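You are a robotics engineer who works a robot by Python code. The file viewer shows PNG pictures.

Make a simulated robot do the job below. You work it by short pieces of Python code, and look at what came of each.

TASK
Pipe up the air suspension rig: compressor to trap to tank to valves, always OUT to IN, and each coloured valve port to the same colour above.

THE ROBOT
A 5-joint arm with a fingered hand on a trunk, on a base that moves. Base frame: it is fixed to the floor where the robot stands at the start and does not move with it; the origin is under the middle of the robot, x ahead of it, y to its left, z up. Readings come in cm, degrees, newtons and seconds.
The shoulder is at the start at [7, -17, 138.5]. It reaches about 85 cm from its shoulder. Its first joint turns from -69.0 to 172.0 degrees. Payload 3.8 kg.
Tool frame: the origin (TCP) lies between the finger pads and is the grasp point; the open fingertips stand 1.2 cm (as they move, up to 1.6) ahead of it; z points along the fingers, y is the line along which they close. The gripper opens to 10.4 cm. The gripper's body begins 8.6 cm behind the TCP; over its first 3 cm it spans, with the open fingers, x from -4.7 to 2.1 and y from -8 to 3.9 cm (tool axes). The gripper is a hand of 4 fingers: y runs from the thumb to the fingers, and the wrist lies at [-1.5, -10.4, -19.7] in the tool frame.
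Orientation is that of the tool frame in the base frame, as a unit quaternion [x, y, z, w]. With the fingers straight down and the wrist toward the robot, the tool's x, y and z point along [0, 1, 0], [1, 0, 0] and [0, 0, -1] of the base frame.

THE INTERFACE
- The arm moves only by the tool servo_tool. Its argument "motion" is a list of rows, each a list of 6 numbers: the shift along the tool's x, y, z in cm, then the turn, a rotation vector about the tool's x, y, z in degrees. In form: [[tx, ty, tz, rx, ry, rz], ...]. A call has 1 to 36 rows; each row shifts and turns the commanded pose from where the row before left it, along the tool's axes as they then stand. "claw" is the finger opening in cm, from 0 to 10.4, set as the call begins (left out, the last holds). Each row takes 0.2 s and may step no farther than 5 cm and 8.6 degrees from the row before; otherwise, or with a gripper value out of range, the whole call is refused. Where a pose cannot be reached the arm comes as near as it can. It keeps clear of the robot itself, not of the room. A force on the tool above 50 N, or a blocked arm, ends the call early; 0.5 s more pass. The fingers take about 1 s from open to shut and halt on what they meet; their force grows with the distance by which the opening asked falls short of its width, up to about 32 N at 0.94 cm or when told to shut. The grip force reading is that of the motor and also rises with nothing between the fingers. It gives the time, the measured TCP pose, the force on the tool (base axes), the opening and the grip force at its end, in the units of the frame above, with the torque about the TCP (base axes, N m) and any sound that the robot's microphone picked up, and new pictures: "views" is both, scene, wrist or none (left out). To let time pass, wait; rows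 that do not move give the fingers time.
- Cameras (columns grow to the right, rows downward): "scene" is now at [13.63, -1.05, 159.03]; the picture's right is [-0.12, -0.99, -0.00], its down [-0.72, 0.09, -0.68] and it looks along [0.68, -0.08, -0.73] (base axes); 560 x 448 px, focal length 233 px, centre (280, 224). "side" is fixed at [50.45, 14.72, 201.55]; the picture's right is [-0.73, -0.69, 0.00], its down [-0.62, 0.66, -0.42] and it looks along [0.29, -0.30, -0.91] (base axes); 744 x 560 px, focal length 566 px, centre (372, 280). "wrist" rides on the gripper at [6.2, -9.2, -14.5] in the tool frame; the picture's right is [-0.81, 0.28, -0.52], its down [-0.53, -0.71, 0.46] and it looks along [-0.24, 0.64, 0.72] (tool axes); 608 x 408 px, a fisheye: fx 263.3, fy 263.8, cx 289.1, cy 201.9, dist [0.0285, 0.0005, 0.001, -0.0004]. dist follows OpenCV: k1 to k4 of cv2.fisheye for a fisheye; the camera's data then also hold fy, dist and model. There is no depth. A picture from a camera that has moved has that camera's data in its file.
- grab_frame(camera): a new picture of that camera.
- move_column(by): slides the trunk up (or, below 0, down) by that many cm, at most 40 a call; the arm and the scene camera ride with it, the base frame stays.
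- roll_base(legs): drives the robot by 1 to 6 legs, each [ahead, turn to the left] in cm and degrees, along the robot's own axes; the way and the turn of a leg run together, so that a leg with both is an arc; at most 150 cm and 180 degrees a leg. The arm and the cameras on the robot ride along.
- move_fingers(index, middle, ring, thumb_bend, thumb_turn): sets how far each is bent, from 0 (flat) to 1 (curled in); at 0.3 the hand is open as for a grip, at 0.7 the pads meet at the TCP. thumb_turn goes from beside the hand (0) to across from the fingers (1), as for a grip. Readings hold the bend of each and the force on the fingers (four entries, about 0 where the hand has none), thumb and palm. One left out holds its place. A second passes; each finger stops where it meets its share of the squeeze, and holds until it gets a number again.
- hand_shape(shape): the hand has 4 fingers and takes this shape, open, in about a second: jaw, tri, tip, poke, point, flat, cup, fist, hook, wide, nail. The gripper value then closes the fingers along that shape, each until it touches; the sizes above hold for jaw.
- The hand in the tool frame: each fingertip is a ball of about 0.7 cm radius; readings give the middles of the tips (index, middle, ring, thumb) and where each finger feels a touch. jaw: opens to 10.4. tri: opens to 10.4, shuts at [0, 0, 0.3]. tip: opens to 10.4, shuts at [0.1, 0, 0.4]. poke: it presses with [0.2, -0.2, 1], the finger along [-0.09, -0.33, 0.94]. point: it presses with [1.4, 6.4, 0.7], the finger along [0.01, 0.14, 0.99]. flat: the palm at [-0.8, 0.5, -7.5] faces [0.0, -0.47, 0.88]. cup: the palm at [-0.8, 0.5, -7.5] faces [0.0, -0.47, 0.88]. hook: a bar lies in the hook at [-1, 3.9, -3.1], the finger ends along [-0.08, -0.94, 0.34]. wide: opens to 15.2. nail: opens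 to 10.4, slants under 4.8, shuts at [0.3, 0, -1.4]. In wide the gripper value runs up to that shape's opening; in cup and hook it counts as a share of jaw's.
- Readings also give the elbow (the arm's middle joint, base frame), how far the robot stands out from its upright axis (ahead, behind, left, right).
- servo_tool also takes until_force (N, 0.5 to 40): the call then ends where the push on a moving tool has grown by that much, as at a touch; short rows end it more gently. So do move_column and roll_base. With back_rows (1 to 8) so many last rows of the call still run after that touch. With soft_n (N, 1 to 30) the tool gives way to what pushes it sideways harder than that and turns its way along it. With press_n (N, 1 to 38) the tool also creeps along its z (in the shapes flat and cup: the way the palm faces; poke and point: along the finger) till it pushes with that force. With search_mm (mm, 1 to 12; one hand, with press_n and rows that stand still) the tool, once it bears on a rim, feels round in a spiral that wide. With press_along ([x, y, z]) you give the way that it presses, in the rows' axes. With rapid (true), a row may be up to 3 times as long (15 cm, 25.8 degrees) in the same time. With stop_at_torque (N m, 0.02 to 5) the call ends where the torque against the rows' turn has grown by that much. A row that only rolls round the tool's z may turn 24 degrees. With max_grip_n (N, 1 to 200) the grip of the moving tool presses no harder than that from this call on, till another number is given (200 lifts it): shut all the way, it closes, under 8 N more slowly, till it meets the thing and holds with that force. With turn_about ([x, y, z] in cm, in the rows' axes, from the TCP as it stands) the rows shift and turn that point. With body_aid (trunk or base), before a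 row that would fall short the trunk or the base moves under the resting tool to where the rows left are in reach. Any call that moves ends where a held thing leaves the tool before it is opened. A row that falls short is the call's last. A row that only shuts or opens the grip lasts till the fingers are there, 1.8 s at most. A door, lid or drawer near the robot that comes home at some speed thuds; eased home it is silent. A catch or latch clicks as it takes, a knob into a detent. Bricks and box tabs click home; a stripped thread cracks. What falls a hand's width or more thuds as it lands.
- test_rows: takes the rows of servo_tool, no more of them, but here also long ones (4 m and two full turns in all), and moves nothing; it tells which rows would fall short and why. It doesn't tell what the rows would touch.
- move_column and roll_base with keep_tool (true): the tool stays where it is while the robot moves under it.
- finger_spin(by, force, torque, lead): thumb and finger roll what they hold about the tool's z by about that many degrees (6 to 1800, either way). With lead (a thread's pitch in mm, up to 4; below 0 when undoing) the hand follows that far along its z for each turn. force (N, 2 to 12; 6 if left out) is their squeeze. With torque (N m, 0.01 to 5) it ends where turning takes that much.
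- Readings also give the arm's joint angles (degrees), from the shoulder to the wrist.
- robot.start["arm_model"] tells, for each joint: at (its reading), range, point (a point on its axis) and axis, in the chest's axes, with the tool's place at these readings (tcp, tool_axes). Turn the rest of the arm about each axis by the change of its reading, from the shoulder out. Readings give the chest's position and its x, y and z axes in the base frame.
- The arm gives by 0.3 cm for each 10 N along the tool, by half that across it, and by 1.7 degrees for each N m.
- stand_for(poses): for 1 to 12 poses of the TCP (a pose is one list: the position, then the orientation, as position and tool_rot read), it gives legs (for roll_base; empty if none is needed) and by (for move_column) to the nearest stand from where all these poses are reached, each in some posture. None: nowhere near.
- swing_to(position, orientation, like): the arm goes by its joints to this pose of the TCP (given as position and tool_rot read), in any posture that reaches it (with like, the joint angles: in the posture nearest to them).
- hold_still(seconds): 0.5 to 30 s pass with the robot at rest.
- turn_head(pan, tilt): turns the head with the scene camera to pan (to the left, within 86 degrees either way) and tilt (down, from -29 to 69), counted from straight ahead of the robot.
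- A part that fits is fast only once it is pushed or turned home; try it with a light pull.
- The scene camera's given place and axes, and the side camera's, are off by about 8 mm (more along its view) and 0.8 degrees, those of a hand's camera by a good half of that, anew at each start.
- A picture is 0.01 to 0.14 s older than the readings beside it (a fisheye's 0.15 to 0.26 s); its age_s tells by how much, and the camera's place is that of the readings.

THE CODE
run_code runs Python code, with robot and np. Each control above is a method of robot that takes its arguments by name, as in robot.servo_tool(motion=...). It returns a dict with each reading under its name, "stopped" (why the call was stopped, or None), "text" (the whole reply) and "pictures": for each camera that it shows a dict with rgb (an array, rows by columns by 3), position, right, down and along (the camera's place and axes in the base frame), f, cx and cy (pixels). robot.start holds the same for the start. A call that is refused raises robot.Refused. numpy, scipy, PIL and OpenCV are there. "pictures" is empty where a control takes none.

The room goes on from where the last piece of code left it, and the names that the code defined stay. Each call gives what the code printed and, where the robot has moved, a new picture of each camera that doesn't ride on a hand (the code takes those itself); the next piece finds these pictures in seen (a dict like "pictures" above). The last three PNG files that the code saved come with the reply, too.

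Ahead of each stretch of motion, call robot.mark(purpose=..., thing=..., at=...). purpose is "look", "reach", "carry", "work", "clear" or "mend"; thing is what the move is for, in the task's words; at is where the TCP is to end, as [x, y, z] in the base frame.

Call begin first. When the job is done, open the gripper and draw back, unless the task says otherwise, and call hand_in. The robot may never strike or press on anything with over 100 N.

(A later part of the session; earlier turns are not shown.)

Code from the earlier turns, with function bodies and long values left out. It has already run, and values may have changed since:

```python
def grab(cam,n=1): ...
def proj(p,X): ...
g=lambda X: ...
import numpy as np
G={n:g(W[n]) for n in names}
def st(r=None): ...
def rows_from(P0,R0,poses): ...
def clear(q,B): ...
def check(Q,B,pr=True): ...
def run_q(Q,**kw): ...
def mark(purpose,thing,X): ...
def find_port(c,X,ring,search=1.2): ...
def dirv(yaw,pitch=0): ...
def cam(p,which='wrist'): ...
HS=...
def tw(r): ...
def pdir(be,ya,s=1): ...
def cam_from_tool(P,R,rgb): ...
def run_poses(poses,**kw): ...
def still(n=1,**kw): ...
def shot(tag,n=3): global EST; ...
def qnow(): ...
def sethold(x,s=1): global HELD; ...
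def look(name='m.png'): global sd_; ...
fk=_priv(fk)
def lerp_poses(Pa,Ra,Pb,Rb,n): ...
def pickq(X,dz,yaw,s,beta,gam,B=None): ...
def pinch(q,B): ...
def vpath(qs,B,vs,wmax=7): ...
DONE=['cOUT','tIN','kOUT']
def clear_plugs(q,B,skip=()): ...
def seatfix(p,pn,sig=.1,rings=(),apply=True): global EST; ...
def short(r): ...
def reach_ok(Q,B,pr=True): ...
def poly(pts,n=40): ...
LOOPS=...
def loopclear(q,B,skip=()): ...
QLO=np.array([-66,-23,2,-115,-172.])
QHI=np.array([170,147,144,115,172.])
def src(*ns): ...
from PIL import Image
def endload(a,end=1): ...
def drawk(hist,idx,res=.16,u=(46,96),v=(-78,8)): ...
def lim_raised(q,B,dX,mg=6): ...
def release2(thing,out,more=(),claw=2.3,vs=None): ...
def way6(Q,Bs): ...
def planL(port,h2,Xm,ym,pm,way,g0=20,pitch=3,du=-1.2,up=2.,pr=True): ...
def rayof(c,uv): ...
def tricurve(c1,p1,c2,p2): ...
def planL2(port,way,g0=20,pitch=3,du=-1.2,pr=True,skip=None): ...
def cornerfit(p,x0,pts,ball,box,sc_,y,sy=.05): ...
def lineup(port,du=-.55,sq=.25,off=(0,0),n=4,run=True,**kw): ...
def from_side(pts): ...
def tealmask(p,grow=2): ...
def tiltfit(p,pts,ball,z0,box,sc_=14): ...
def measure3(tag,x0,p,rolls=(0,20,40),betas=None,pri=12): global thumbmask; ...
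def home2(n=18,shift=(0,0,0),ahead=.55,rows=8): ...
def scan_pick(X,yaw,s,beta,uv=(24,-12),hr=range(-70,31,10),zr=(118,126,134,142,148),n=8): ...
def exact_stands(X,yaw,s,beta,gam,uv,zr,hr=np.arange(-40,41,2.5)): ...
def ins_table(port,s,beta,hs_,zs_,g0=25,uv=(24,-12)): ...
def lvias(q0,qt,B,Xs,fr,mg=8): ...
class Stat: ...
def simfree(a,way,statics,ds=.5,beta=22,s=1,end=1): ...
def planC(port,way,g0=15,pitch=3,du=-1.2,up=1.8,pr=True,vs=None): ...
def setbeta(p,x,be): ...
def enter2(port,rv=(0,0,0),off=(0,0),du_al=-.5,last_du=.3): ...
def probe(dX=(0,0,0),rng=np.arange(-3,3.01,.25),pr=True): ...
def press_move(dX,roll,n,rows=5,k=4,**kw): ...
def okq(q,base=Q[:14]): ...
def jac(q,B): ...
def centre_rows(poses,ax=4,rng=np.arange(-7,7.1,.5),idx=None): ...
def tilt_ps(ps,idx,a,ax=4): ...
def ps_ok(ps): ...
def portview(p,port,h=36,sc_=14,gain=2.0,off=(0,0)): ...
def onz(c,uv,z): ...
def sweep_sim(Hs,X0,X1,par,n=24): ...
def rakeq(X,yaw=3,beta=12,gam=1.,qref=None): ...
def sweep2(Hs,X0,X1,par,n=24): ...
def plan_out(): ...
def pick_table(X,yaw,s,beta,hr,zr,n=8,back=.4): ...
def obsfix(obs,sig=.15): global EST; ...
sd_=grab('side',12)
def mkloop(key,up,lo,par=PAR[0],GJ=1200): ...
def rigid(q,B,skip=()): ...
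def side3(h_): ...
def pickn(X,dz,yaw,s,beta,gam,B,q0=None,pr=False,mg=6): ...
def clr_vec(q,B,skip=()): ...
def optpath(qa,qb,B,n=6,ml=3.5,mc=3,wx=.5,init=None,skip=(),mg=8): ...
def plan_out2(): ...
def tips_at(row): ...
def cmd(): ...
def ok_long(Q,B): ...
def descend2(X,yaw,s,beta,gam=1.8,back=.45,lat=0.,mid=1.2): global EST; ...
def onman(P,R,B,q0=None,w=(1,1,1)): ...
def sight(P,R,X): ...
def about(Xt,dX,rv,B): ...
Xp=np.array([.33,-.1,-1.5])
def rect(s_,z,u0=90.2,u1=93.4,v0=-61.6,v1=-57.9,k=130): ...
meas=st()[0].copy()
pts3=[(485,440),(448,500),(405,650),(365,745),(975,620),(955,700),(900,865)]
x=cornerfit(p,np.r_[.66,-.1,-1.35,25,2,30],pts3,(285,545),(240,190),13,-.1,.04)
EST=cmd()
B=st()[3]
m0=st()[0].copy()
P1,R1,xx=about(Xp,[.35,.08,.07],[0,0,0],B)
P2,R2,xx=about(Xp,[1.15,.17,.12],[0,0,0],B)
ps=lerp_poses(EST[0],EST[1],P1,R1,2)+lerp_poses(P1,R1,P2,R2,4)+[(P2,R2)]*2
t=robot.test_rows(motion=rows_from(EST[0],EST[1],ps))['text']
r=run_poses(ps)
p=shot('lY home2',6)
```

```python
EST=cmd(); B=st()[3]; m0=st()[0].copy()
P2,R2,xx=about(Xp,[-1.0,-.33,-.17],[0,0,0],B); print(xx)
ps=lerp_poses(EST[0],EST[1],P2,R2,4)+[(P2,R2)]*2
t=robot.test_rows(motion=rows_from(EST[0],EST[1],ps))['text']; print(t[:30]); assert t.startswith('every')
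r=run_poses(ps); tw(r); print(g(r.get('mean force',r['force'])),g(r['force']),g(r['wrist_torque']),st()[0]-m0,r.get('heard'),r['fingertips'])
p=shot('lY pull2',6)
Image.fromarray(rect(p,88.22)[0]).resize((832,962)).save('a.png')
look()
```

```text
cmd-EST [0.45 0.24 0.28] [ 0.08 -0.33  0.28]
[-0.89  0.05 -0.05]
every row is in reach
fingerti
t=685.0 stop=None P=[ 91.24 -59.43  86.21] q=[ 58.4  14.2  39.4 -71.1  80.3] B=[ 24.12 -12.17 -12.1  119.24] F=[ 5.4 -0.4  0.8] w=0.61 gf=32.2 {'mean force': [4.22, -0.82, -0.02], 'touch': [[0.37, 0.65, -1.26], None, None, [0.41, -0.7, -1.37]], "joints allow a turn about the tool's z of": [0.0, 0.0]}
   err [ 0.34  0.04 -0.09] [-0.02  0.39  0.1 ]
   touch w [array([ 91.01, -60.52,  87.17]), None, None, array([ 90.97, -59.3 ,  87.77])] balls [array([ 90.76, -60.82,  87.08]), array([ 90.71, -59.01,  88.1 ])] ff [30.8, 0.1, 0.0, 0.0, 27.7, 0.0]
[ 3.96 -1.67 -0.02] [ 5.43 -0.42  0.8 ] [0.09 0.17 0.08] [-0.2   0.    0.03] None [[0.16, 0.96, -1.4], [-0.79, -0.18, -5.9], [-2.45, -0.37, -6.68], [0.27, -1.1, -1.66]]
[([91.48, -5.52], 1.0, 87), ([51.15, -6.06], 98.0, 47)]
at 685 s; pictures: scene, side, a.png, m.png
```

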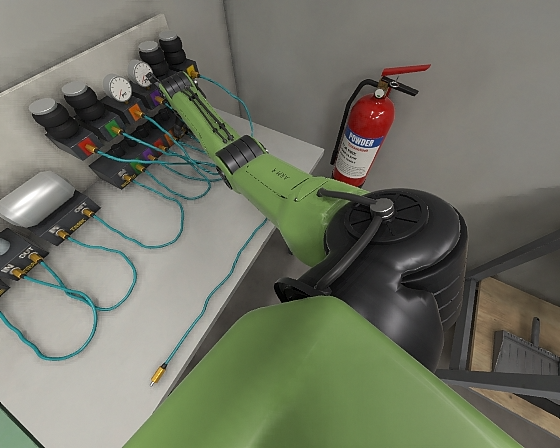

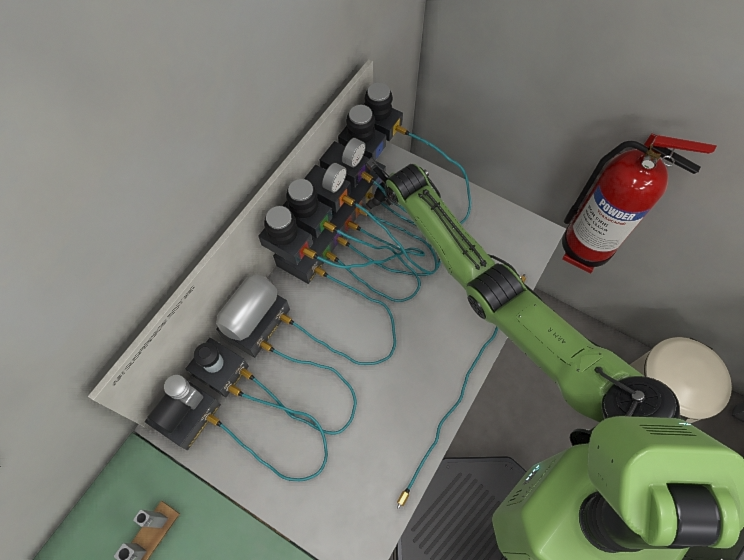

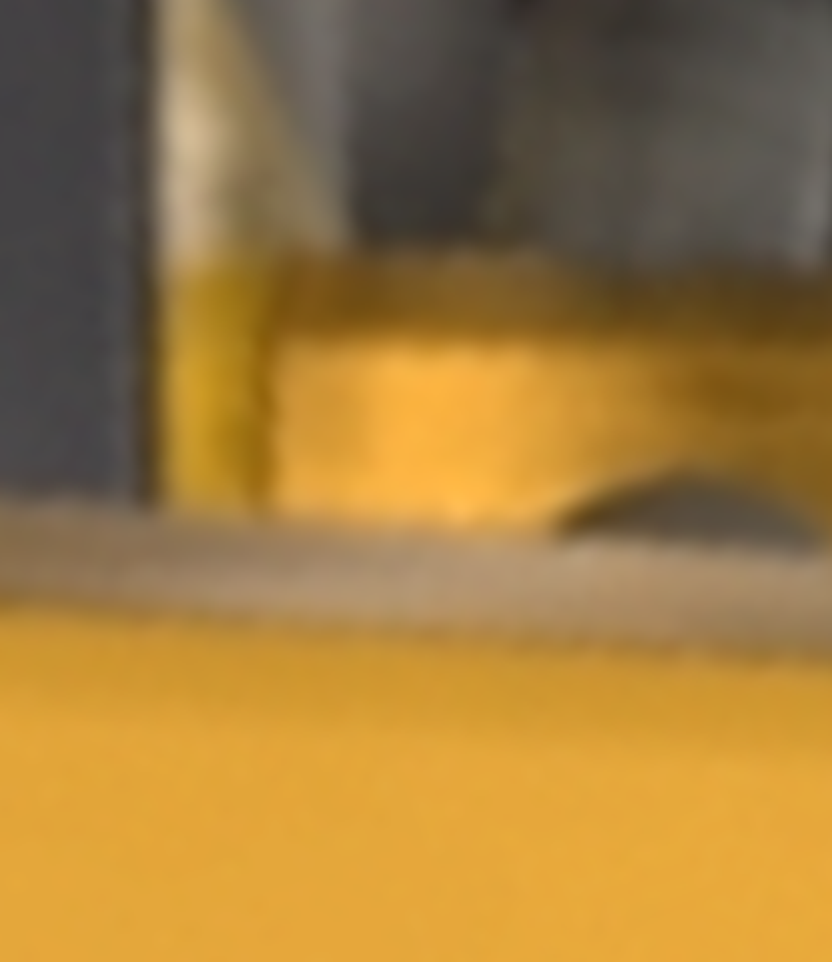

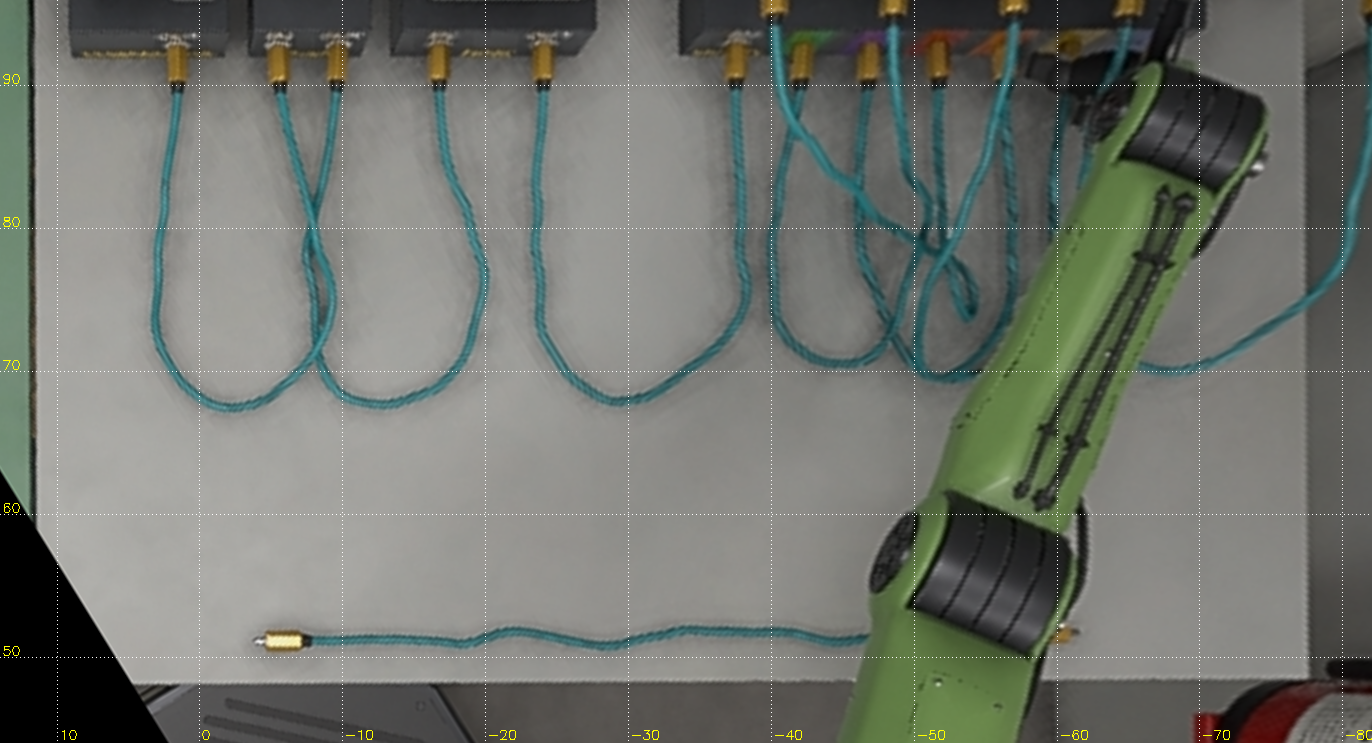

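```python
DONE.append('lY')
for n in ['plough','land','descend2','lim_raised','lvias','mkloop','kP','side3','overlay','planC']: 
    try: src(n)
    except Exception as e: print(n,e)
print({k:(v.shape,v[::max(1,len(v)//8)].round(0).tolist()) for k,v in LOOPS.items() if k in 'YP'})
```

```text
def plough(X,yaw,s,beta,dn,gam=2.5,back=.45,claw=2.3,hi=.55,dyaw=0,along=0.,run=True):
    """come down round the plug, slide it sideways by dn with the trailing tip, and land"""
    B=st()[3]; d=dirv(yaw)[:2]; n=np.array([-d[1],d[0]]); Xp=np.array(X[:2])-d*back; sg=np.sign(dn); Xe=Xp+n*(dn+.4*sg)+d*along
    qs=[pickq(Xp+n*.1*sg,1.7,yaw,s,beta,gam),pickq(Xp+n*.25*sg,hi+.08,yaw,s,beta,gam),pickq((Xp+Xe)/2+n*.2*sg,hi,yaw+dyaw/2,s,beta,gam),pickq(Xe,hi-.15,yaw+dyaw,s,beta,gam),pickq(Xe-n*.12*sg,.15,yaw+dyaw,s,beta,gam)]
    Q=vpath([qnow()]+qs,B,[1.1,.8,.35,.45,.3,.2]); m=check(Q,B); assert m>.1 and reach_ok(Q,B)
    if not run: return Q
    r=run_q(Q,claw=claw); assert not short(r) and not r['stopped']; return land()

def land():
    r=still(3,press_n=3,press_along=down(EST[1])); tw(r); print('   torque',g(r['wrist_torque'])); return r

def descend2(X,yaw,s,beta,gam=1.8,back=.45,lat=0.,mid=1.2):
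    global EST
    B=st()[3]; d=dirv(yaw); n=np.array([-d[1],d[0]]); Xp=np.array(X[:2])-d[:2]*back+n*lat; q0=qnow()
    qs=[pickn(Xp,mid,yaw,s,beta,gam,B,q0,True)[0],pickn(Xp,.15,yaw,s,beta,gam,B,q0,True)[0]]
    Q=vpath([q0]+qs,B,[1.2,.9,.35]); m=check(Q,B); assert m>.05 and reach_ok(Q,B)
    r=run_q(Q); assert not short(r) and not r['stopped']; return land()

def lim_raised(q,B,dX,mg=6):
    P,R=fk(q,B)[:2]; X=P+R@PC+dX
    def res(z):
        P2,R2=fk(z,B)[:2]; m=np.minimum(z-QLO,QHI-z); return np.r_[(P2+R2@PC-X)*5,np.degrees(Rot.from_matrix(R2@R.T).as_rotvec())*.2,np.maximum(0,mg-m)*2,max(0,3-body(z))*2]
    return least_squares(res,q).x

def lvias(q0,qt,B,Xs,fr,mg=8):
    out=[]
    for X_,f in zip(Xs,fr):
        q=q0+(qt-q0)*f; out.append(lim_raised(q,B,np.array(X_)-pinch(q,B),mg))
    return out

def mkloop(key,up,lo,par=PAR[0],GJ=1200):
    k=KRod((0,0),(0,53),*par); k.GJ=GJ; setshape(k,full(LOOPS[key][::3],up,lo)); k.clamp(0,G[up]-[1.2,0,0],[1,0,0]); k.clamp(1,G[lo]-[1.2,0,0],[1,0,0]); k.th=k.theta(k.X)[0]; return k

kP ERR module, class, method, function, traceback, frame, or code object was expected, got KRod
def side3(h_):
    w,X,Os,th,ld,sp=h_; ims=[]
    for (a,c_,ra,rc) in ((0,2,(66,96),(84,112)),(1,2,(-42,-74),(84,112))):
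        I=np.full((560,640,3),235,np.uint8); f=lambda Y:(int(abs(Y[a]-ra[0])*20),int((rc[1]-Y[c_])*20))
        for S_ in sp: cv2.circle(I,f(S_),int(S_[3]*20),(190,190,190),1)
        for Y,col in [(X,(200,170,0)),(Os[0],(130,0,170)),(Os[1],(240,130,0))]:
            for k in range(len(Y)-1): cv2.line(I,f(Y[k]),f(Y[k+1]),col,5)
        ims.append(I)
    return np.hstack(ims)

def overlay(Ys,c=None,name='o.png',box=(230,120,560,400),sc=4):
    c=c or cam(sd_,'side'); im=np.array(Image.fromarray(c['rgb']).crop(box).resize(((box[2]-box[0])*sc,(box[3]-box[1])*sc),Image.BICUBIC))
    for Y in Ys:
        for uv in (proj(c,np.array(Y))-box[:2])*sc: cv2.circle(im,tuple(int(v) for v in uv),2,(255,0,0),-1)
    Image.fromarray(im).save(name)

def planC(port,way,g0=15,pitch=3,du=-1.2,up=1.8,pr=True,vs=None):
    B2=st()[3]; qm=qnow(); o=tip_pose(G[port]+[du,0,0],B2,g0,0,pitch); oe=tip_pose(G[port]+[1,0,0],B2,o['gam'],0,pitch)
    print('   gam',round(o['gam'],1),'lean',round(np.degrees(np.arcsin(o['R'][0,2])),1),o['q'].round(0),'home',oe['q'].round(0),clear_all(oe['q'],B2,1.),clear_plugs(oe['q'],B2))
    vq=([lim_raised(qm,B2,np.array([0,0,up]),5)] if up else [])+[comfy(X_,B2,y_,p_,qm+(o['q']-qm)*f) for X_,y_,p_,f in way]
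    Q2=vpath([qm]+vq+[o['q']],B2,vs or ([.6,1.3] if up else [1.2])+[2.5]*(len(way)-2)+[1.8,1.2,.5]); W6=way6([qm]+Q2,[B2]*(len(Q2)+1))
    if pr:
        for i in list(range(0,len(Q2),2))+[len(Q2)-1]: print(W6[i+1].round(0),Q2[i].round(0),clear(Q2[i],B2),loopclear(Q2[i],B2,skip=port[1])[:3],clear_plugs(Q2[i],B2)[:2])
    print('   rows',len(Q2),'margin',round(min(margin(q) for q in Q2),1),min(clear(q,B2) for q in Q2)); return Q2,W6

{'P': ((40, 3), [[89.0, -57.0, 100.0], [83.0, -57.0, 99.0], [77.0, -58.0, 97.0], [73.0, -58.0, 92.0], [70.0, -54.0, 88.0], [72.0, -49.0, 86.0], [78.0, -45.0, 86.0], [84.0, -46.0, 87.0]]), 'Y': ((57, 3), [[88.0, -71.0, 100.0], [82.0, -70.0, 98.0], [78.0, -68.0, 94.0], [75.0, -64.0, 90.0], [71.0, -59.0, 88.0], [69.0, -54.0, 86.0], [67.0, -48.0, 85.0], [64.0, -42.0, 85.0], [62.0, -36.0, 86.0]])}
at 685 s; pictures: none, as the robot has not moved
```

```python
B=st()[3]
R9=np.array([51.72,-59.39])
for yaw,beta in ((-89,16),(-89,20),(-89,24),(-75,24),(-70,26),(-60,26)):
    print(yaw,beta); pick_table(R9,yaw,1,beta,range(-14,12,3),(125,131,137,143,147),n=3)
for beta in (22,26):
    print('beta',beta); ins_table('lB',1,beta,(-12,-8,-4,0),(119.3,124,128),g0=18,uv=B[:2])
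```

```text
-89 16
   2.5 -8 143 [-1.9  0.2 -1.8] [  12.   22.   63. -107.  167.] 15.8 (9.7, 'O', 16)
   4.2 -5 143 [ 1.1 -0.1  1.1] [   8.   23.   66. -107.  169.] 15.5 (9.2, 'O', 16)
   4.3 -5 147 [-0.8  0.1 -0.8] [ 13.  22.  52. -97. 169.] 16.7 (9.5, 'O', 16)
-89 20
   12.1 -5 143 [-1.5  0.1 -1.6] [   9.   23.   65. -107.  172.] 15.4 (8.9, 'O', 16)
   14.3 -8 143 [-4.6  0.4 -4.4] [  13.   21.   62. -107.  170.] 15.7 (9.5, 'O', 16)
   16.3 -5 147 [-3.4  0.3 -3.4] [ 13.  22.  51. -97. 172.] 16.7 (9.3, 'O', 16)
-89 24
   29.1 -5 137 [-1.7  0.2 -1.9] [   5.   26.   80. -119.  173.] 13.6 (8.3, 'O', 16)
   29.4 -5 143 [-4.2  0.3 -4.3] [   9.   23.   64. -107.  175.] 15.3 (8.6, 'O', 16)
   29.7 -2 137 [ 1.2 -0.1  1.4] [   1.   28.   83. -118.  176.] 13.2 (7.9, 'O', 16)
-75 24
   7.0 1 143 [-1.8  0.2 -2.2] [  -3.   27.   76. -103.  170.] 15.1 (9.7, 'O', 16)
   7.2 1 137 [ 1.  -0.1  1.4] [  -8.   31.   91. -113.  170.] 13.4 (9.8, 'O', 16)
   10.7 -2 143 [-4.6  0.5 -5.3] [   1.   26.   73. -104.  167.] 15.4 (9.8, 'O', 16)
-70 26
   3.3 1 137 [-0.8  0.1 -1.3] [  -9.   32.   93. -111.  168.] 13.5 (10.4, 'O', 16)
   9.9 4 143 [-1.6  0.2 -2. ] [  -9.   29.   80. -100.  171.] 15.0 (10.3, 'O', 16)
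   10.0 1 143 [-4.   0.5 -5. ] [  -4.   28.   78. -102.  167.] 15.2 (10.2, 'O', 16)
-60 26
   0.7 4 137 [ 0.1 -0.   0.1] [ -18.   35.   98. -105.  167.] 13.8 (12.4, 'O', 16)
   3.4 1 137 [-1.8  0.4 -3.3] [ -13.   33.   97. -107.  162.] 14.0 (12.1, 'O', 16)
   4.1 7 143 [-1.2  0.2 -1.6] [-16.  32.  85. -95. 169.] 15.2 (12.2, 'O', 16)
beta 22
   lB 119.3 -12 None
   lB 119.3 -8 None
   lB 119.3 -4 gam 16.5 [ 60.  26.  33. -70.  76.] body 44 [(17, 13, -0.99)] (0.73, 'lY') 11.4 (0.6, 'P', 15)
   lB 119.3 0 gam 11.8 [ 53.  30.  44. -73.  79.] body 48 [(17, 13, -0.99)] (0.42, 'lY') 11.6 (-0.5, 'P', 15)
   lB 124 -12 None
   lB 124 -8 None
   lB 124 -4 None
   lB 124 0 gam 13.1 [ 54.  29.  33. -64.  79.] body 47 [(17, 13, -0.99)] (0.51, 'lY') 11.5 (-0.2, 'P', 15)
   lB 128 -12 None
   lB 128 -8 None
   lB 128 -4 None
   lB 128 0 None
beta 26
   lB 119.3 -12 None
   lB 119.3 -8 gam 17.9 [ 62.  21.  31. -66.  78.] body 39 [(17, 13, 0.09)] (0.8, 'lY') 12.6 (0.5, 'P', 15)
   lB 119.3 -4 gam 13.8 [ 54.  26.  43. -70.  80.] body 44 [(17, 13, 0.09)] (0.52, 'lY') 11.8 (-0.5, 'P', 15)
   lB 119.3 0 gam 9.6 [ 48.  31.  51. -72.  83.] body 47 [(17, 13, 0.09)] (0.24, 'lY') 9.9 (-1.5, 'P', 15)
   lB 124 -12 None
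   lB 124 -8 None
   lB 124 -4 gam 15.0 [ 55.  25.  31. -60.  80.] body 43 [(17, 13, 0.09)] (0.6, 'lY') 12.6 (-0.2, 'P', 15)
   lB 124 0 gam 10.9 [ 48.  29.  42. -64.  83.] body 46 [(17, 13, 0.09)] (0.32, 'lY') 12.8 (-1.2, 'P', 15)
   lB 128 -12 None
   lB 128 -8 None
   lB 128 -4 None
   lB 128 0 gam 12.8 [ 51.  28.  28. -54.  83.] body 46 [(17, 13, 0.09)] (0.45, 'lY') 12.4 (-0.7, 'P', 15)
at 685 s; pictures: none, as the robot has not moved
```

```python
print(HS.round(1))
for beta in (17,20,23,26):
    print('beta',beta); ins_table('lB',1,beta,(-16,-12,-8,-4),(110,114,118),g0=22,uv=B[:2])
sc_p=grab('scene',4)
Image.fromarray(sc_p['rgb']).crop((130,40,290,200)).resize((960,960),Image.BICUBIC).save('a.png')
Image.fromarray(sd_['rgb']).crop((350,90,510,290)).resize((800,1000),Image.BICUBIC).save('b.png')
```

```text
[[  1.2   2.6  -6.8   1. ]
 [  0.5   4.6  -3.6   1. ]
 [  0.2   3.   -1.8   0.8]
 [ -0.9   2.7  -6.8   1. ]
 [ -1.    2.7  -3.3   1. ]
 [ -0.7   0.2  -3.3   0.8]
 [ -2.9   2.3  -7.2   1. ]
 [ -2.9   2.4  -3.7   0.9]
 [ -2.5   0.   -3.9   0.8]
 [  0.2  -3.8  -2.2   1. ]
 [  0.3  -3.6  -5.3   1.3]
 [  0.3  -2.6  -9.    2.3]
 [ -2.5  -0.5  -9.5   2.3]
 [  0.    0.   -9.5   2.3]
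 [ -1.5  -3.5 -12.    3.3]
 [ -1.5  -6.5 -15.    3.8]
 [ -1.5 -10.4 -19.7   5.6]
 [  6.3  -9.8 -15.3   2.2]
 [  3.5  -8.7 -15.6   1.3]]
beta 17
   lB 110 -16 None
   lB 110 -12 None
   lB 110 -8 None
   lB 110 -4 None
   lB 114 -16 None
   lB 114 -12 None
   lB 114 -8 None
   lB 114 -4 None
   lB 118 -16 None
   lB 118 -12 None
   lB 118 -8 None
   lB 118 -4 None
beta 20
   lB 110 -16 None
   lB 110 -12 None
   lB 110 -8 None
   lB 110 -4 gam 18.9 [ 69.  27.  36. -83.  72.] body 45 [(17, 13, -1.52)] (0.91, 'lY') 9.8 (1.3, 'P', 15)
   lB 114 -16 None
   lB 114 -12 None
   lB 114 -8 None
   lB 114 -4 gam 18.1 [ 66.  26.  34. -78.  73.] body 44 [(17, 13, -1.53)] (0.85, 'lY') 10.8 (1.1, 'P', 15)
   lB 118 -16 None
   lB 118 -12 None
   lB 118 -8 None
   lB 118 -4 gam 18.4 [ 65.  26.  27. -71.  74.] body 44 [(17, 13, -1.53)] (0.87, 'lY') 10.8 (1.2, 'P', 15)
beta 23
   lB 110 -16 None
   lB 110 -12 None
   lB 110 -8 gam 20.5 [ 71.  22.  32. -80.  74.] body 40 [(17, 13, -0.59)] (0.99, 'lY') 10.4 (1.4, 'P', 15)
   lB 110 -4 gam 15.9 [ 63.  27.  45. -84.  75.] body 45 [(17, 13, -0.72)] (0.69, 'lY') 7.1 (0.3, 'P', 15)
   lB 114 -16 None
   lB 114 -12 None
   lB 114 -8 gam 20.0 [ 68.  22.  30. -74.  74.] body 40 [(17, 13, -0.65)] (0.96, 'lY') 11.6 (1.3, 'P', 15)
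   lB 114 -4 gam 15.3 [ 60.  27.  43. -79.  76.] body 45 [(17, 13, -0.72)] (0.65, 'lY') 9.4 (0.2, 'P', 15)
   lB 118 -16 None
   lB 118 -12 None
   lB 118 -8 None
   lB 118 -4 gam 15.5 [ 59.  26.  38. -73.  77.] body 44 [(17, 13, -0.72)] (0.65, 'lY') 11.8 (0.2, 'P', 15)
beta 26
   lB 110 -16 None
   lB 110 -12 gam 22.0 [ 73.  18.  28. -75.  75.] body 36 [(17, 13, 0.34)] (1.07, 'lY') 11.4 (1.4, 'P', 15)
   lB 110 -8 gam 17.9 [ 65.  23.  42. -81.  76.] body 41 [(17, 13, 0.09)] (0.79, 'lY') 7.6 (0.5, 'P', 15)
   lB 110 -4 gam 13.7 [ 59.  27.  51. -83.  77.] body 45 [(17, 13, 0.09)] (0.51, 'lY') 5.2 (-0.5, 'P', 15)
   lB 114 -16 None
   lB 114 -12 gam 21.9 [ 72.  18.  23. -69.  76.] body 36 [(17, 13, 0.32)] (1.06, 'lY') 12.5 (1.4, 'P', 15)
   lB 114 -8 gam 17.5 [ 62.  22.  40. -75.  77.] body 40 [(17, 13, 0.09)] (0.77, 'lY') 10.1 (0.4, 'P', 15)
   lB 114 -4 gam 13.4 [ 56.  27.  49. -78.  79.] body 45 [(17, 13, 0.09)] (0.49, 'lY') 7.6 (-0.6, 'P', 15)
   lB 118 -16 None
   lB 118 -12 None
   lB 118 -8 gam 17.7 [ 61.  22.  34. -69.  78.] body 40 [(17, 13, 0.09)] (0.78, 'lY') 12.6 (0.4, 'P', 15)
   lB 118 -4 gam 13.6 [ 54.  26.  45. -72.  80.] body 44 [(17, 13, 0.09)] (0.5, 'lY') 10.6 (-0.5, 'P', 15)
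at 685 s; pictures: a.png, b.png
```

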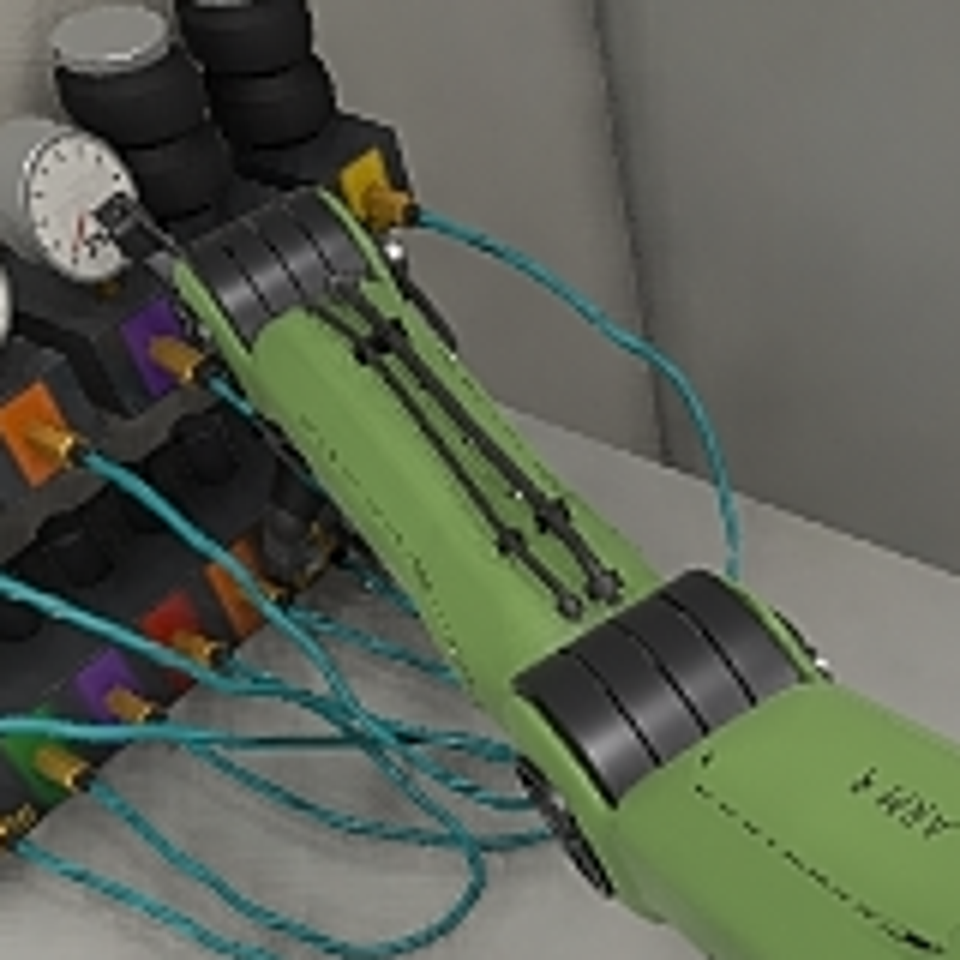

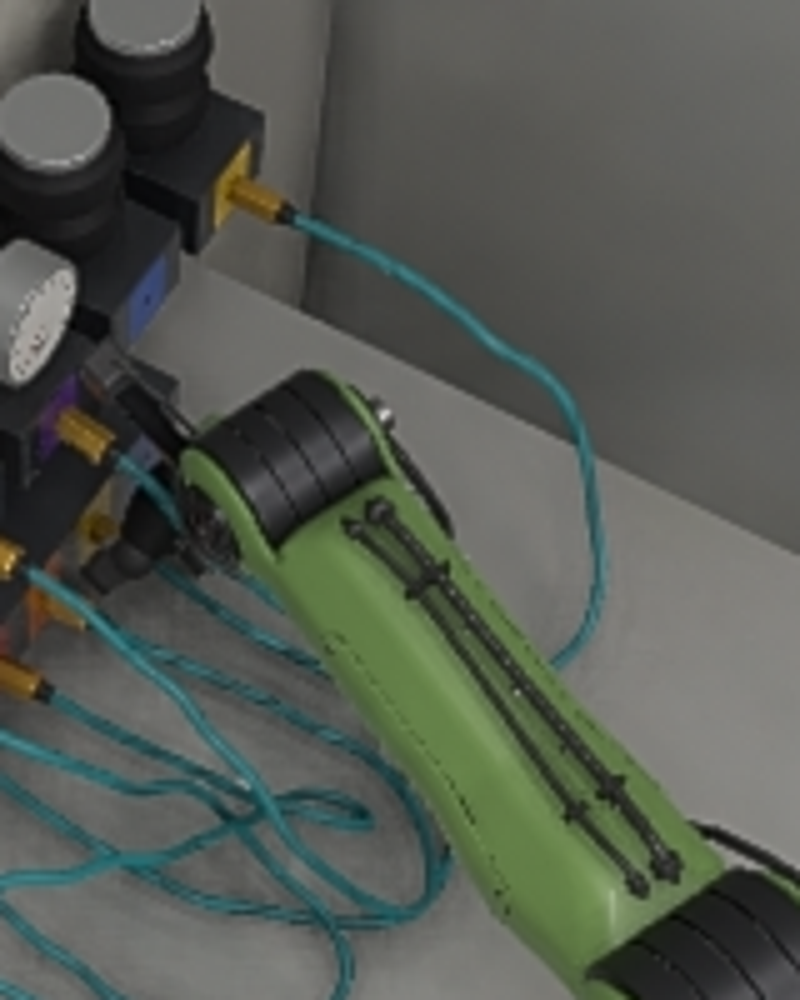

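```python
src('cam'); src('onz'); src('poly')
cs=cam(sd_,'side'); cc=cam(sc_p,'scene')
sp=np.array([(295,215),(400,270),(500,350),(560,395),(590,480),(600,570),(585,635),(555,665)])/5+(350,90)
cp=np.array([(415,213),(520,258),(610,330),(670,370),(715,450),(737,530),(735,580),(725,640)])/6+(130,40)
cpd=np.vstack([a+(c-a)*t for a,c in zip(cp[:-1],cp[1:]) for t in np.linspace(0,1,30)])
for uv in sp:
    zz=np.arange(85.3,102,.1); X=np.array([onz(cs,uv,z_) for z_ in zz]); d=np.linalg.norm(proj(cc,X)[:,None]-cpd[None],axis=-1).min(1); print(X[d.argmin()].round(1),d.min().round(1),zz[d<d.min()+1][[0,-1]])
for uv in np.array([(160,570),(230,620),(320,668)])/5+(350,90): print(onz(cs,uv,87),onz(cs,uv,85.4))
for yaw,beta in ((-82,19),(-82,21),(-80,22),(-78,23)):
    print(yaw,beta); pick_table(R9,yaw,1,beta,np.arange(-8,4,1.5),(137,140,143,146),n=3)
```

```text
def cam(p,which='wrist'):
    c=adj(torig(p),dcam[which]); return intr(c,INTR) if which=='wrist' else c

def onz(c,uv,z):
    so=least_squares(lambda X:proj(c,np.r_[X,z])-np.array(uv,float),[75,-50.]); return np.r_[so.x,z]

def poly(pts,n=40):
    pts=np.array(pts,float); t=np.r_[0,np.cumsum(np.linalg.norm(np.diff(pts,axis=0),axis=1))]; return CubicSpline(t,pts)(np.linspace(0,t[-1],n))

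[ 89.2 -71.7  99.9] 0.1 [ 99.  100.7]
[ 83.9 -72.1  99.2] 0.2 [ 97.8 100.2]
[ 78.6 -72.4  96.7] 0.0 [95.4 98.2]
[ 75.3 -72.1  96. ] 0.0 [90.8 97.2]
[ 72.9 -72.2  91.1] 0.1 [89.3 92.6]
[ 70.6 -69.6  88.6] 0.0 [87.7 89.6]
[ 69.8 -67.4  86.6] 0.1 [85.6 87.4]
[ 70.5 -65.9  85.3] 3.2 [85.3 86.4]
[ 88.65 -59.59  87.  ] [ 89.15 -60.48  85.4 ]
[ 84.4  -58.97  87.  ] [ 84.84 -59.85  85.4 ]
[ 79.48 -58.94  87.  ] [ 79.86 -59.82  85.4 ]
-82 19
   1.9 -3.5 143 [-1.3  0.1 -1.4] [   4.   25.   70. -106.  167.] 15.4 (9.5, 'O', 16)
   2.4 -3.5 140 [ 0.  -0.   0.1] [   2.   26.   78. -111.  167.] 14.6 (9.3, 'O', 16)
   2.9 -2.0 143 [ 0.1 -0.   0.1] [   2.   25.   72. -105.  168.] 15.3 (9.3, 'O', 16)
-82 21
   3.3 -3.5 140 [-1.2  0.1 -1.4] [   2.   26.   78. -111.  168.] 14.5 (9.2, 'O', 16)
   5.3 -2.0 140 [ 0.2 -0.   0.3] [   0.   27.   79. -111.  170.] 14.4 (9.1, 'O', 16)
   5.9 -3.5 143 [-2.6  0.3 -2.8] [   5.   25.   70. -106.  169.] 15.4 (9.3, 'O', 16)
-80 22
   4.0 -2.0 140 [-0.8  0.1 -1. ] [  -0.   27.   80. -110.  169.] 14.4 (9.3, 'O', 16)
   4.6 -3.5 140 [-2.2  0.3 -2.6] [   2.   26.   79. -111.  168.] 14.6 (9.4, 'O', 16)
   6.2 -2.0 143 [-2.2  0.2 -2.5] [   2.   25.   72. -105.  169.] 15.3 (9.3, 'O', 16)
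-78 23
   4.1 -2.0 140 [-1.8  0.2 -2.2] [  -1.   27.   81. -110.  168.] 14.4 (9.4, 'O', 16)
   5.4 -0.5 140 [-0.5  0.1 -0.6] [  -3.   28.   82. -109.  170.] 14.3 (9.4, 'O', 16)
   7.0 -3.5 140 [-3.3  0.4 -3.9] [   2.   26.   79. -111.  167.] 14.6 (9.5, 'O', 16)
at 685 s; pictures: none, as the robot has not moved
```

```python
LOOPS['Y']=poly([(89.2,-71.6,99.9),(83.9,-72,99.2),(78.6,-72.3,97),(75.3,-72.2,95),(72.9,-72,91.1),(70.6,-69.6,88.6),(69.9,-67.4,86.6),(70.5,-65,85.5),(73,-61.3,85.4),(76,-60.1,85.4),(79.8,-59.8,85.6),(84.6,-59.6,86.6),(89,-59.75,87.5)],44)
EST=cmd(); B=st()[3]; q0=qnow(); P,R=EST; print(pinch(q0,B),q0)
qa=lim_raised(q0,B,R@[0,0,-1.5]+[-.2,0,0],5)
qb=lim_raised(q0,B,np.array([87.3,-61.3,90.6])-pinch(q0,B),5)
qt=pickn(R9,5,-81,1,21,2,np.array([B[0],B[1],-2.5,140.]),np.array([1,26,79,-111,168.]),True)[0]
qc=lvias(qb,qt,B,[(83,-64,92.5)],[.08])[0]
qd=lvias(qb,qt,B,[(78,-64,95)],[.2])[0]
Q=vpath([q0,qa,qb,qc,qd],B,[.6,1.1,1.8,2.2,1.2])
for q in Q: print(pinch(q,B).round(1),q.round(0),clear(q,B),loopclear(q,B)[:3],clear_plugs(q,B)[:2])
for dz in (3,6,10,15,21): print(dz,clear(qd,B+[0,0,0,dz]),loopclear(qd,B+[0,0,0,dz]))
```

```text
cmd-EST [-0.17 -0.03  0.07] [ 0.03 -0.23 -0.02]
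[ 90.3  -60.14  87.63] [ 57.27  14.4   41.46 -71.8   80.58]
   pickn [ 51.7 -59.4] 5 [9.3 1.  1.2] [  -5.   31.   95. -115.  163.]
[ 90.  -60.3  88.1] [ 57.  15.  43. -73.  81.] (1.22, 17, 13) (-2.1, 'P', 15) (-0.14, 'lY')
[ 89.5 -60.6  88.8] [ 56.  15.  46. -75.  80.] (1.62, 17, 13) (-1.4, 'P', 15) (0.57, 'lY')
[ 88.8 -60.9  89.5] [ 55.  16.  50. -78.  81.] (2.27, 17, 13) (-0.8, 'P', 14) (1.42, 'lY')
[ 87.7 -61.1  90.4] [ 53.  16.  55. -82.  81.] (3.18, 17, 13) (-0.6, 'P', 14) (2.28, 'lY')
[ 86.4 -61.8  91.1] [ 52.  18.  59. -85.  81.] (4.09, 17, 13) (0.1, 'P', 14) (3.16, 'lY')
[ 85.  -62.8  91.6] [ 51.  19.  61. -88.  82.] (4.97, 17, 13) (1.3, 'P', 14) (4.18, 'uP')
[ 83.5 -63.8  92.3] [ 51.  20.  64. -92.  84.] (5.7, 2, 0) (2.3, 'P', 41) (5.26, 'uP')
[ 81.8 -64.3  93.1] [ 49.  22.  68. -96.  87.] (6.52, 2, 0) (2.3, 'P', 10) (6.14, 'uP')
[ 80.3 -64.4  93.8] [  48.   22.   72. -100.   89.] (7.27, 2, 0) (1.9, 'P', 37) (6.82, 'uP')
[ 79.1 -64.3  94.5] [  47.   23.   75. -104.   91.] (7.9, 2, 0) (1.4, 'P', 36) (7.34, 'uP')
[ 78. -64.  95.] [  46.   24.   78. -107.   93.] (7.74, 19, 0) (0.9, 'P', 9) (7.8, 'uP')
3 (10.74, 19, 0) (1.9, 'P', 9, [80.0, -58.0, 98.0])
6 (12.29, 9, 11) (4.2, 'P', 9, [81.0, -58.0, 98.0])
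10 (12.6, 9, 13) (7.7, 'P', 34, [82.0, -58.0, 99.0])
15 (12.89, 9, 13) (11.8, 'Y', 2, [81.0, -72.0, 98.0])
21 (15.21, 9, 13) (17.0, 'Y', 2, [83.0, -72.0, 99.0])
at 685 s; pictures: scene, side
```

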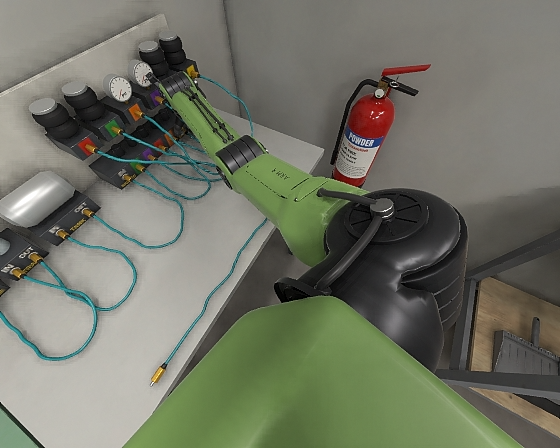

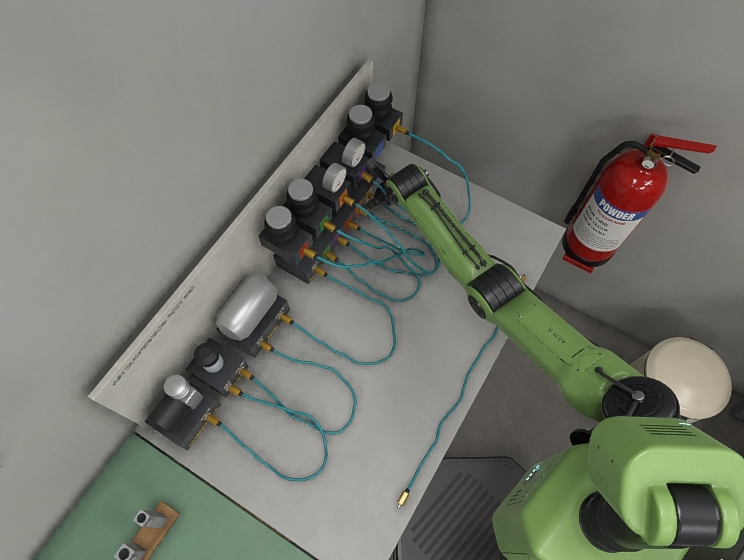

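```python
qc=lvias(qb,qt,B,[(84.5,-63.8,92)],[.06])[0]; qd=lvias(qb,qt,B,[(80.5,-65,94.5)],[.16])[0]
mark('clear','yellow hose',fk(qd,B)[0])
r=still(1,claw=2.3); print(g(r['force']),r.get('heard'))
EST=cmd(); B=st()[3]; q0=qnow(); P,R=EST
qa=lim_raised(q0,B,R@[0,0,-1.5]+[-.2,0,0],5)
Q=vpath([q0,qa,qb,qc,qd],B,[.6,1.1,1.8,2.2,1.5]); m=check(Q,B); assert m>.8 and reach_ok(Q,B)
r=run_q(Q); print(r.get('heard')); assert not r['stopped'] and not short(r)
p=shot('after lY',4); Image.fromarray(np.clip(p['rgb']*1.4,0,255).astype(np.uint8)).resize((1216,816)).save('c.png')
look()
```

```text
t=687.0 stop=None P=[ 91.14 -59.35  86.33] q=[ 58.5  14.   39.2 -70.9  80.4] B=[ 23.86 -12.07 -12.17 119.25] F=[-0.4 -1.3  1.2] w=2.4 gf=0.0 {'mean force': [1.54, -0.74, 0.16], "joints allow a turn about the tool's z of": [0.0, 0.0]}
[-0.36 -1.25  1.2 ] None
   cmd-EST [-0.03 -0.01  0.05] [ 0.    0.02 -0.01]
rows 9 minclear (1.25, 17, 13) at 0 margin 13.8
 tcp [[90.5, -59.8, 86.9], [89.9, -60.1, 87.6], [89.0, -60.3, 88.3], [87.8, -60.7, 89.1], [86.5, -61.7, 89.8], [85.1, -63.0, 90.4], [83.5, -64.0, 91.3], [82.0, -64.4, 92.3], [80.7, -64.6, 93.1]] [ 80.66 -64.57  93.13]
t=689.3 stop=None P=[ 80.7  -64.59  93.05] q=[  50.4   22.8   69.1 -101.6   89.9] B=[ 23.87 -12.06 -12.18 119.25] F=[0.1 0.1 0. ] w=2.39 gf=0.1 {"joints allow a turn about the tool's z of": [10.0, 0.0]}
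   err [ 0.05 -0.02 -0.08] [ 0.09  0.05 -0.33]
None
[([91.46, -5.52], 1.0, 88), ([51.15, -6.06], 98.0, 47)]
at 689 s; pictures: scene, side, c.png, m.png
```

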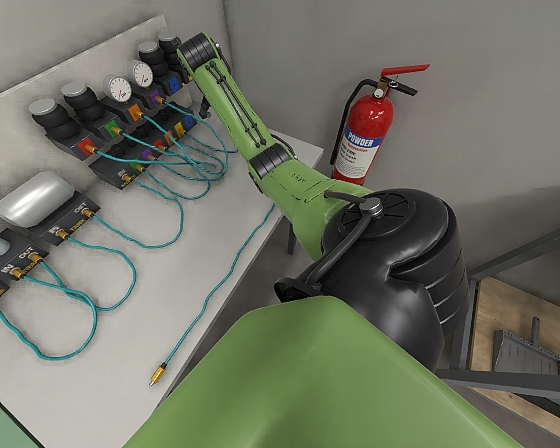

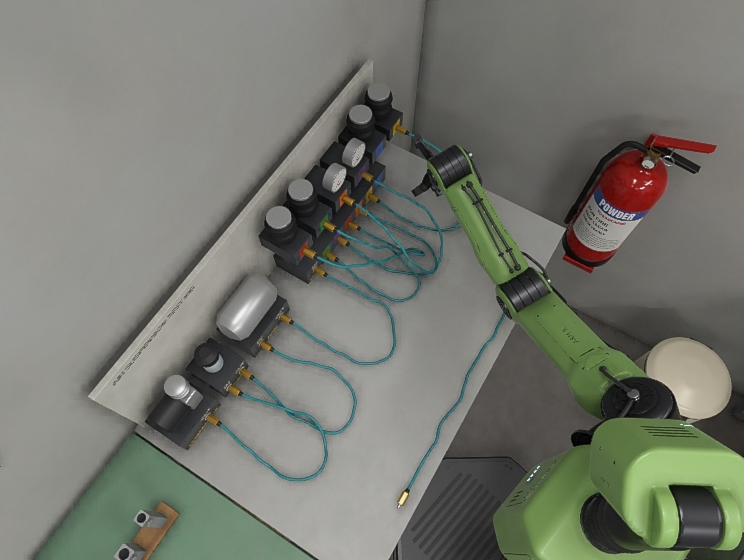

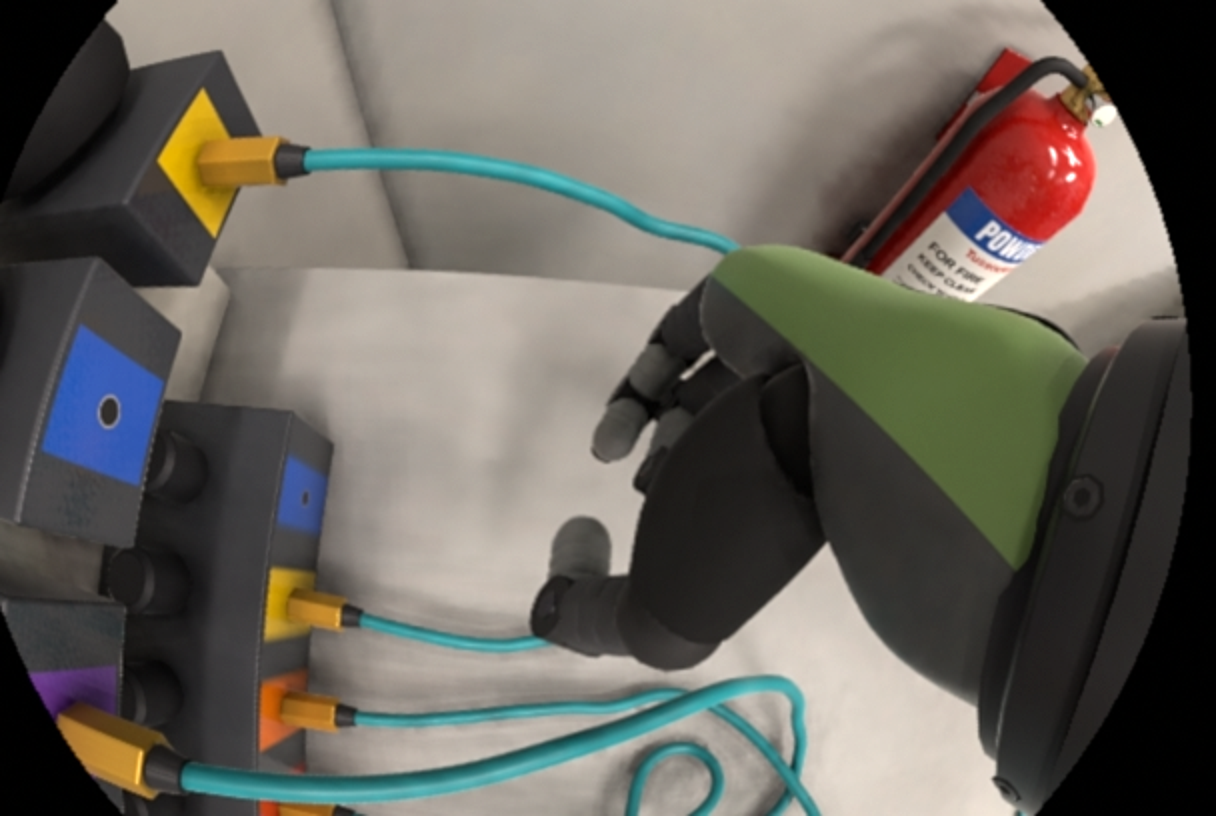

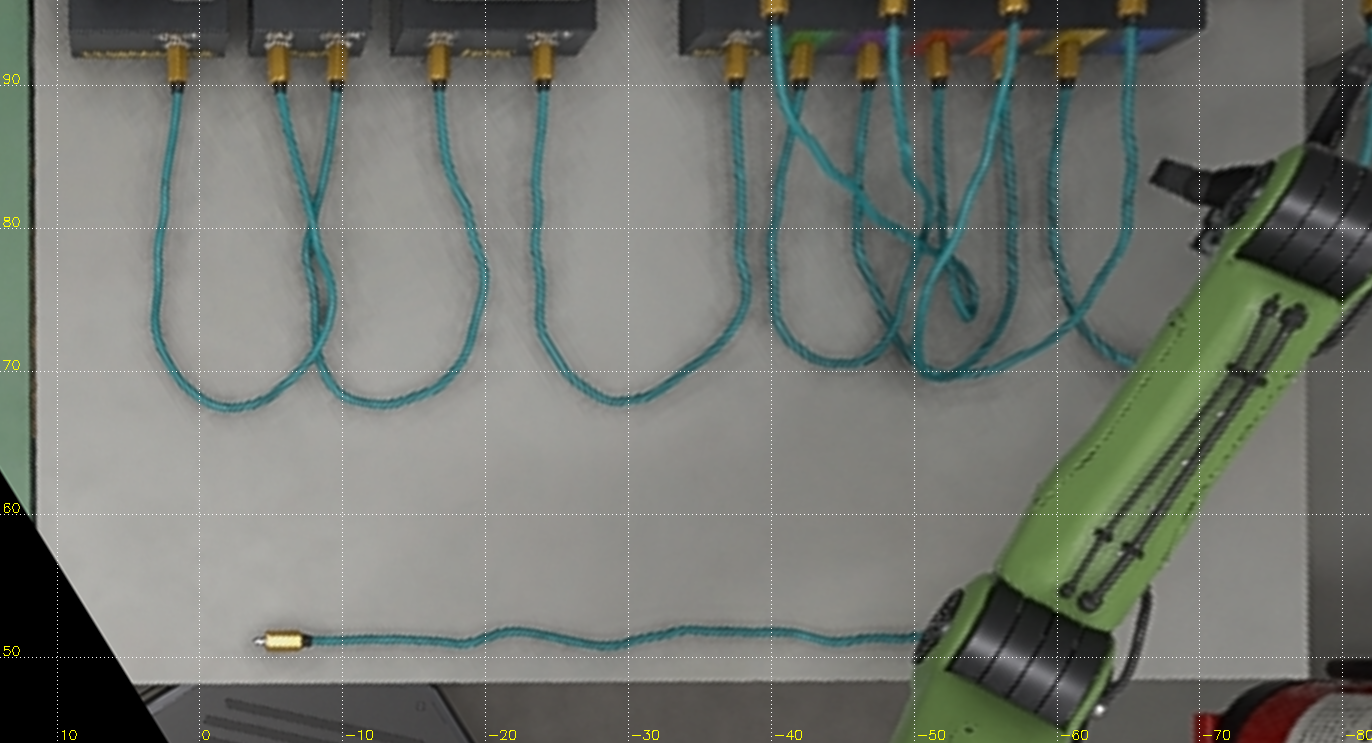

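```python
B=st()[3]; print(QLO,QHI); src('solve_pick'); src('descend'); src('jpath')
Xp9=R9-dirv(-89)[:2]*.45
for h_,z_ in ((-2.5,140),(-2.5,142),(-1.5,142),(-2,141)):
    B2=np.array([B[0],B[1],h_,z_]); print(h_,z_)
    for dz in (3.5,1.2,0): pickq(Xp9,dz,-81,1,21,2,B2)
c=cam_from_tool(*EST,p['rgb'])
ims=seatfix(p,['lY','lO','uY'],rings=(),apply=False)
for n_ in ('uB','lB'):
    uv,ql,d=find_port(c,G[n_],False); print(n_,uv,ql,d)
```

```text
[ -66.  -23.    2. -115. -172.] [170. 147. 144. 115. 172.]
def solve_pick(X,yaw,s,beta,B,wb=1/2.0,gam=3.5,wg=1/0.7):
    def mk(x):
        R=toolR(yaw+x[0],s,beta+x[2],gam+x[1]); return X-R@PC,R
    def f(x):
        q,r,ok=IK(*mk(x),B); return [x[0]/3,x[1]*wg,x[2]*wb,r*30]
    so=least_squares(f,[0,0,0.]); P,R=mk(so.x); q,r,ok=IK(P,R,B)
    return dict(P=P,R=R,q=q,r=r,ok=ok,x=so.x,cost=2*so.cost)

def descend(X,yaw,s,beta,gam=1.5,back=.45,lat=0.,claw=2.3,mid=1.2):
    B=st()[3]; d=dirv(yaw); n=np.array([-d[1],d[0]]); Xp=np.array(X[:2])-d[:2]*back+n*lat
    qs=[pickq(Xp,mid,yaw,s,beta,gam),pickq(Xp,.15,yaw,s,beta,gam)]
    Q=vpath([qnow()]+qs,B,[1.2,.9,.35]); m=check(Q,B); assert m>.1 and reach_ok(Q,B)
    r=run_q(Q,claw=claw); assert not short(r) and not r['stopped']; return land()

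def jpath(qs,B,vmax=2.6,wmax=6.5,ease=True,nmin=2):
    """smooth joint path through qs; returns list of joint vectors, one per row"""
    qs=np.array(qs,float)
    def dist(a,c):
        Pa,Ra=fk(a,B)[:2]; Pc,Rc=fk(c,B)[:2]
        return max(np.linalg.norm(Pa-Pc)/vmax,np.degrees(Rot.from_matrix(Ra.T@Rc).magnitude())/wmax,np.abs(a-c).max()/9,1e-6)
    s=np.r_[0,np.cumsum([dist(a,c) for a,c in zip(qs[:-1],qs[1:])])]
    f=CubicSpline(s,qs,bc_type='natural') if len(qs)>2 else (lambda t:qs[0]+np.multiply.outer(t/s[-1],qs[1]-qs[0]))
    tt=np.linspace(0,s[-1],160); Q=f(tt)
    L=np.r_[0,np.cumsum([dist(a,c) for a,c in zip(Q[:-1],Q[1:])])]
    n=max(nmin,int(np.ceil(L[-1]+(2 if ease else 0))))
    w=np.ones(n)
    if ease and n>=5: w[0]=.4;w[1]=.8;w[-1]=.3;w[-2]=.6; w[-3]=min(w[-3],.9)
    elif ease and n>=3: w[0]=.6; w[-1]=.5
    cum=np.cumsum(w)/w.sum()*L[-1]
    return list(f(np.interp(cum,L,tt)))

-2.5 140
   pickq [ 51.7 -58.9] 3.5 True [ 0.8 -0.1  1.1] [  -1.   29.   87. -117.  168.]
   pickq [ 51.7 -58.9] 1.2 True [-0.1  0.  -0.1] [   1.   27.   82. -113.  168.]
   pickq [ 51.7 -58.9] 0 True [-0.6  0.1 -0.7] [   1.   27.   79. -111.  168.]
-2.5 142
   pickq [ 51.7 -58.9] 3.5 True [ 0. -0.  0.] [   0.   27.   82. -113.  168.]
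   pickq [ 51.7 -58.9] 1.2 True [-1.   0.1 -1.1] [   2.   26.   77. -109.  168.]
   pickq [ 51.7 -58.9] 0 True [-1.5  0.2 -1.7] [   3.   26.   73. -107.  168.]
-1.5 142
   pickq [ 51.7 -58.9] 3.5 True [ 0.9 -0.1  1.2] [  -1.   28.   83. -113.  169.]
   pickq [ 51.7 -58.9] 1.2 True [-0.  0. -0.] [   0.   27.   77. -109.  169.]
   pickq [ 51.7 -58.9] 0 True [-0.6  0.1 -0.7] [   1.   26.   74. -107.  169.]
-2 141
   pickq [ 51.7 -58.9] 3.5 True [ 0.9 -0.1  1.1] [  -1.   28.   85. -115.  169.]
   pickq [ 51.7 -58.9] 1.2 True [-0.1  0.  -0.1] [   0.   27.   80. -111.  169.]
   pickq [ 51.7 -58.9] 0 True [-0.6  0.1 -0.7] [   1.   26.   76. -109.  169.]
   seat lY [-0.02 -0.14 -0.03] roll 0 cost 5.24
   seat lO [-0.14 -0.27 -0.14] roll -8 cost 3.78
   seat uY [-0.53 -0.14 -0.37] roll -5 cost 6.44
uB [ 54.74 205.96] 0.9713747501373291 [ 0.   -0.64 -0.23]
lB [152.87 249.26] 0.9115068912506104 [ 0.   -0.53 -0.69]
at 689 s; pictures: none, as the robot has not moved
```

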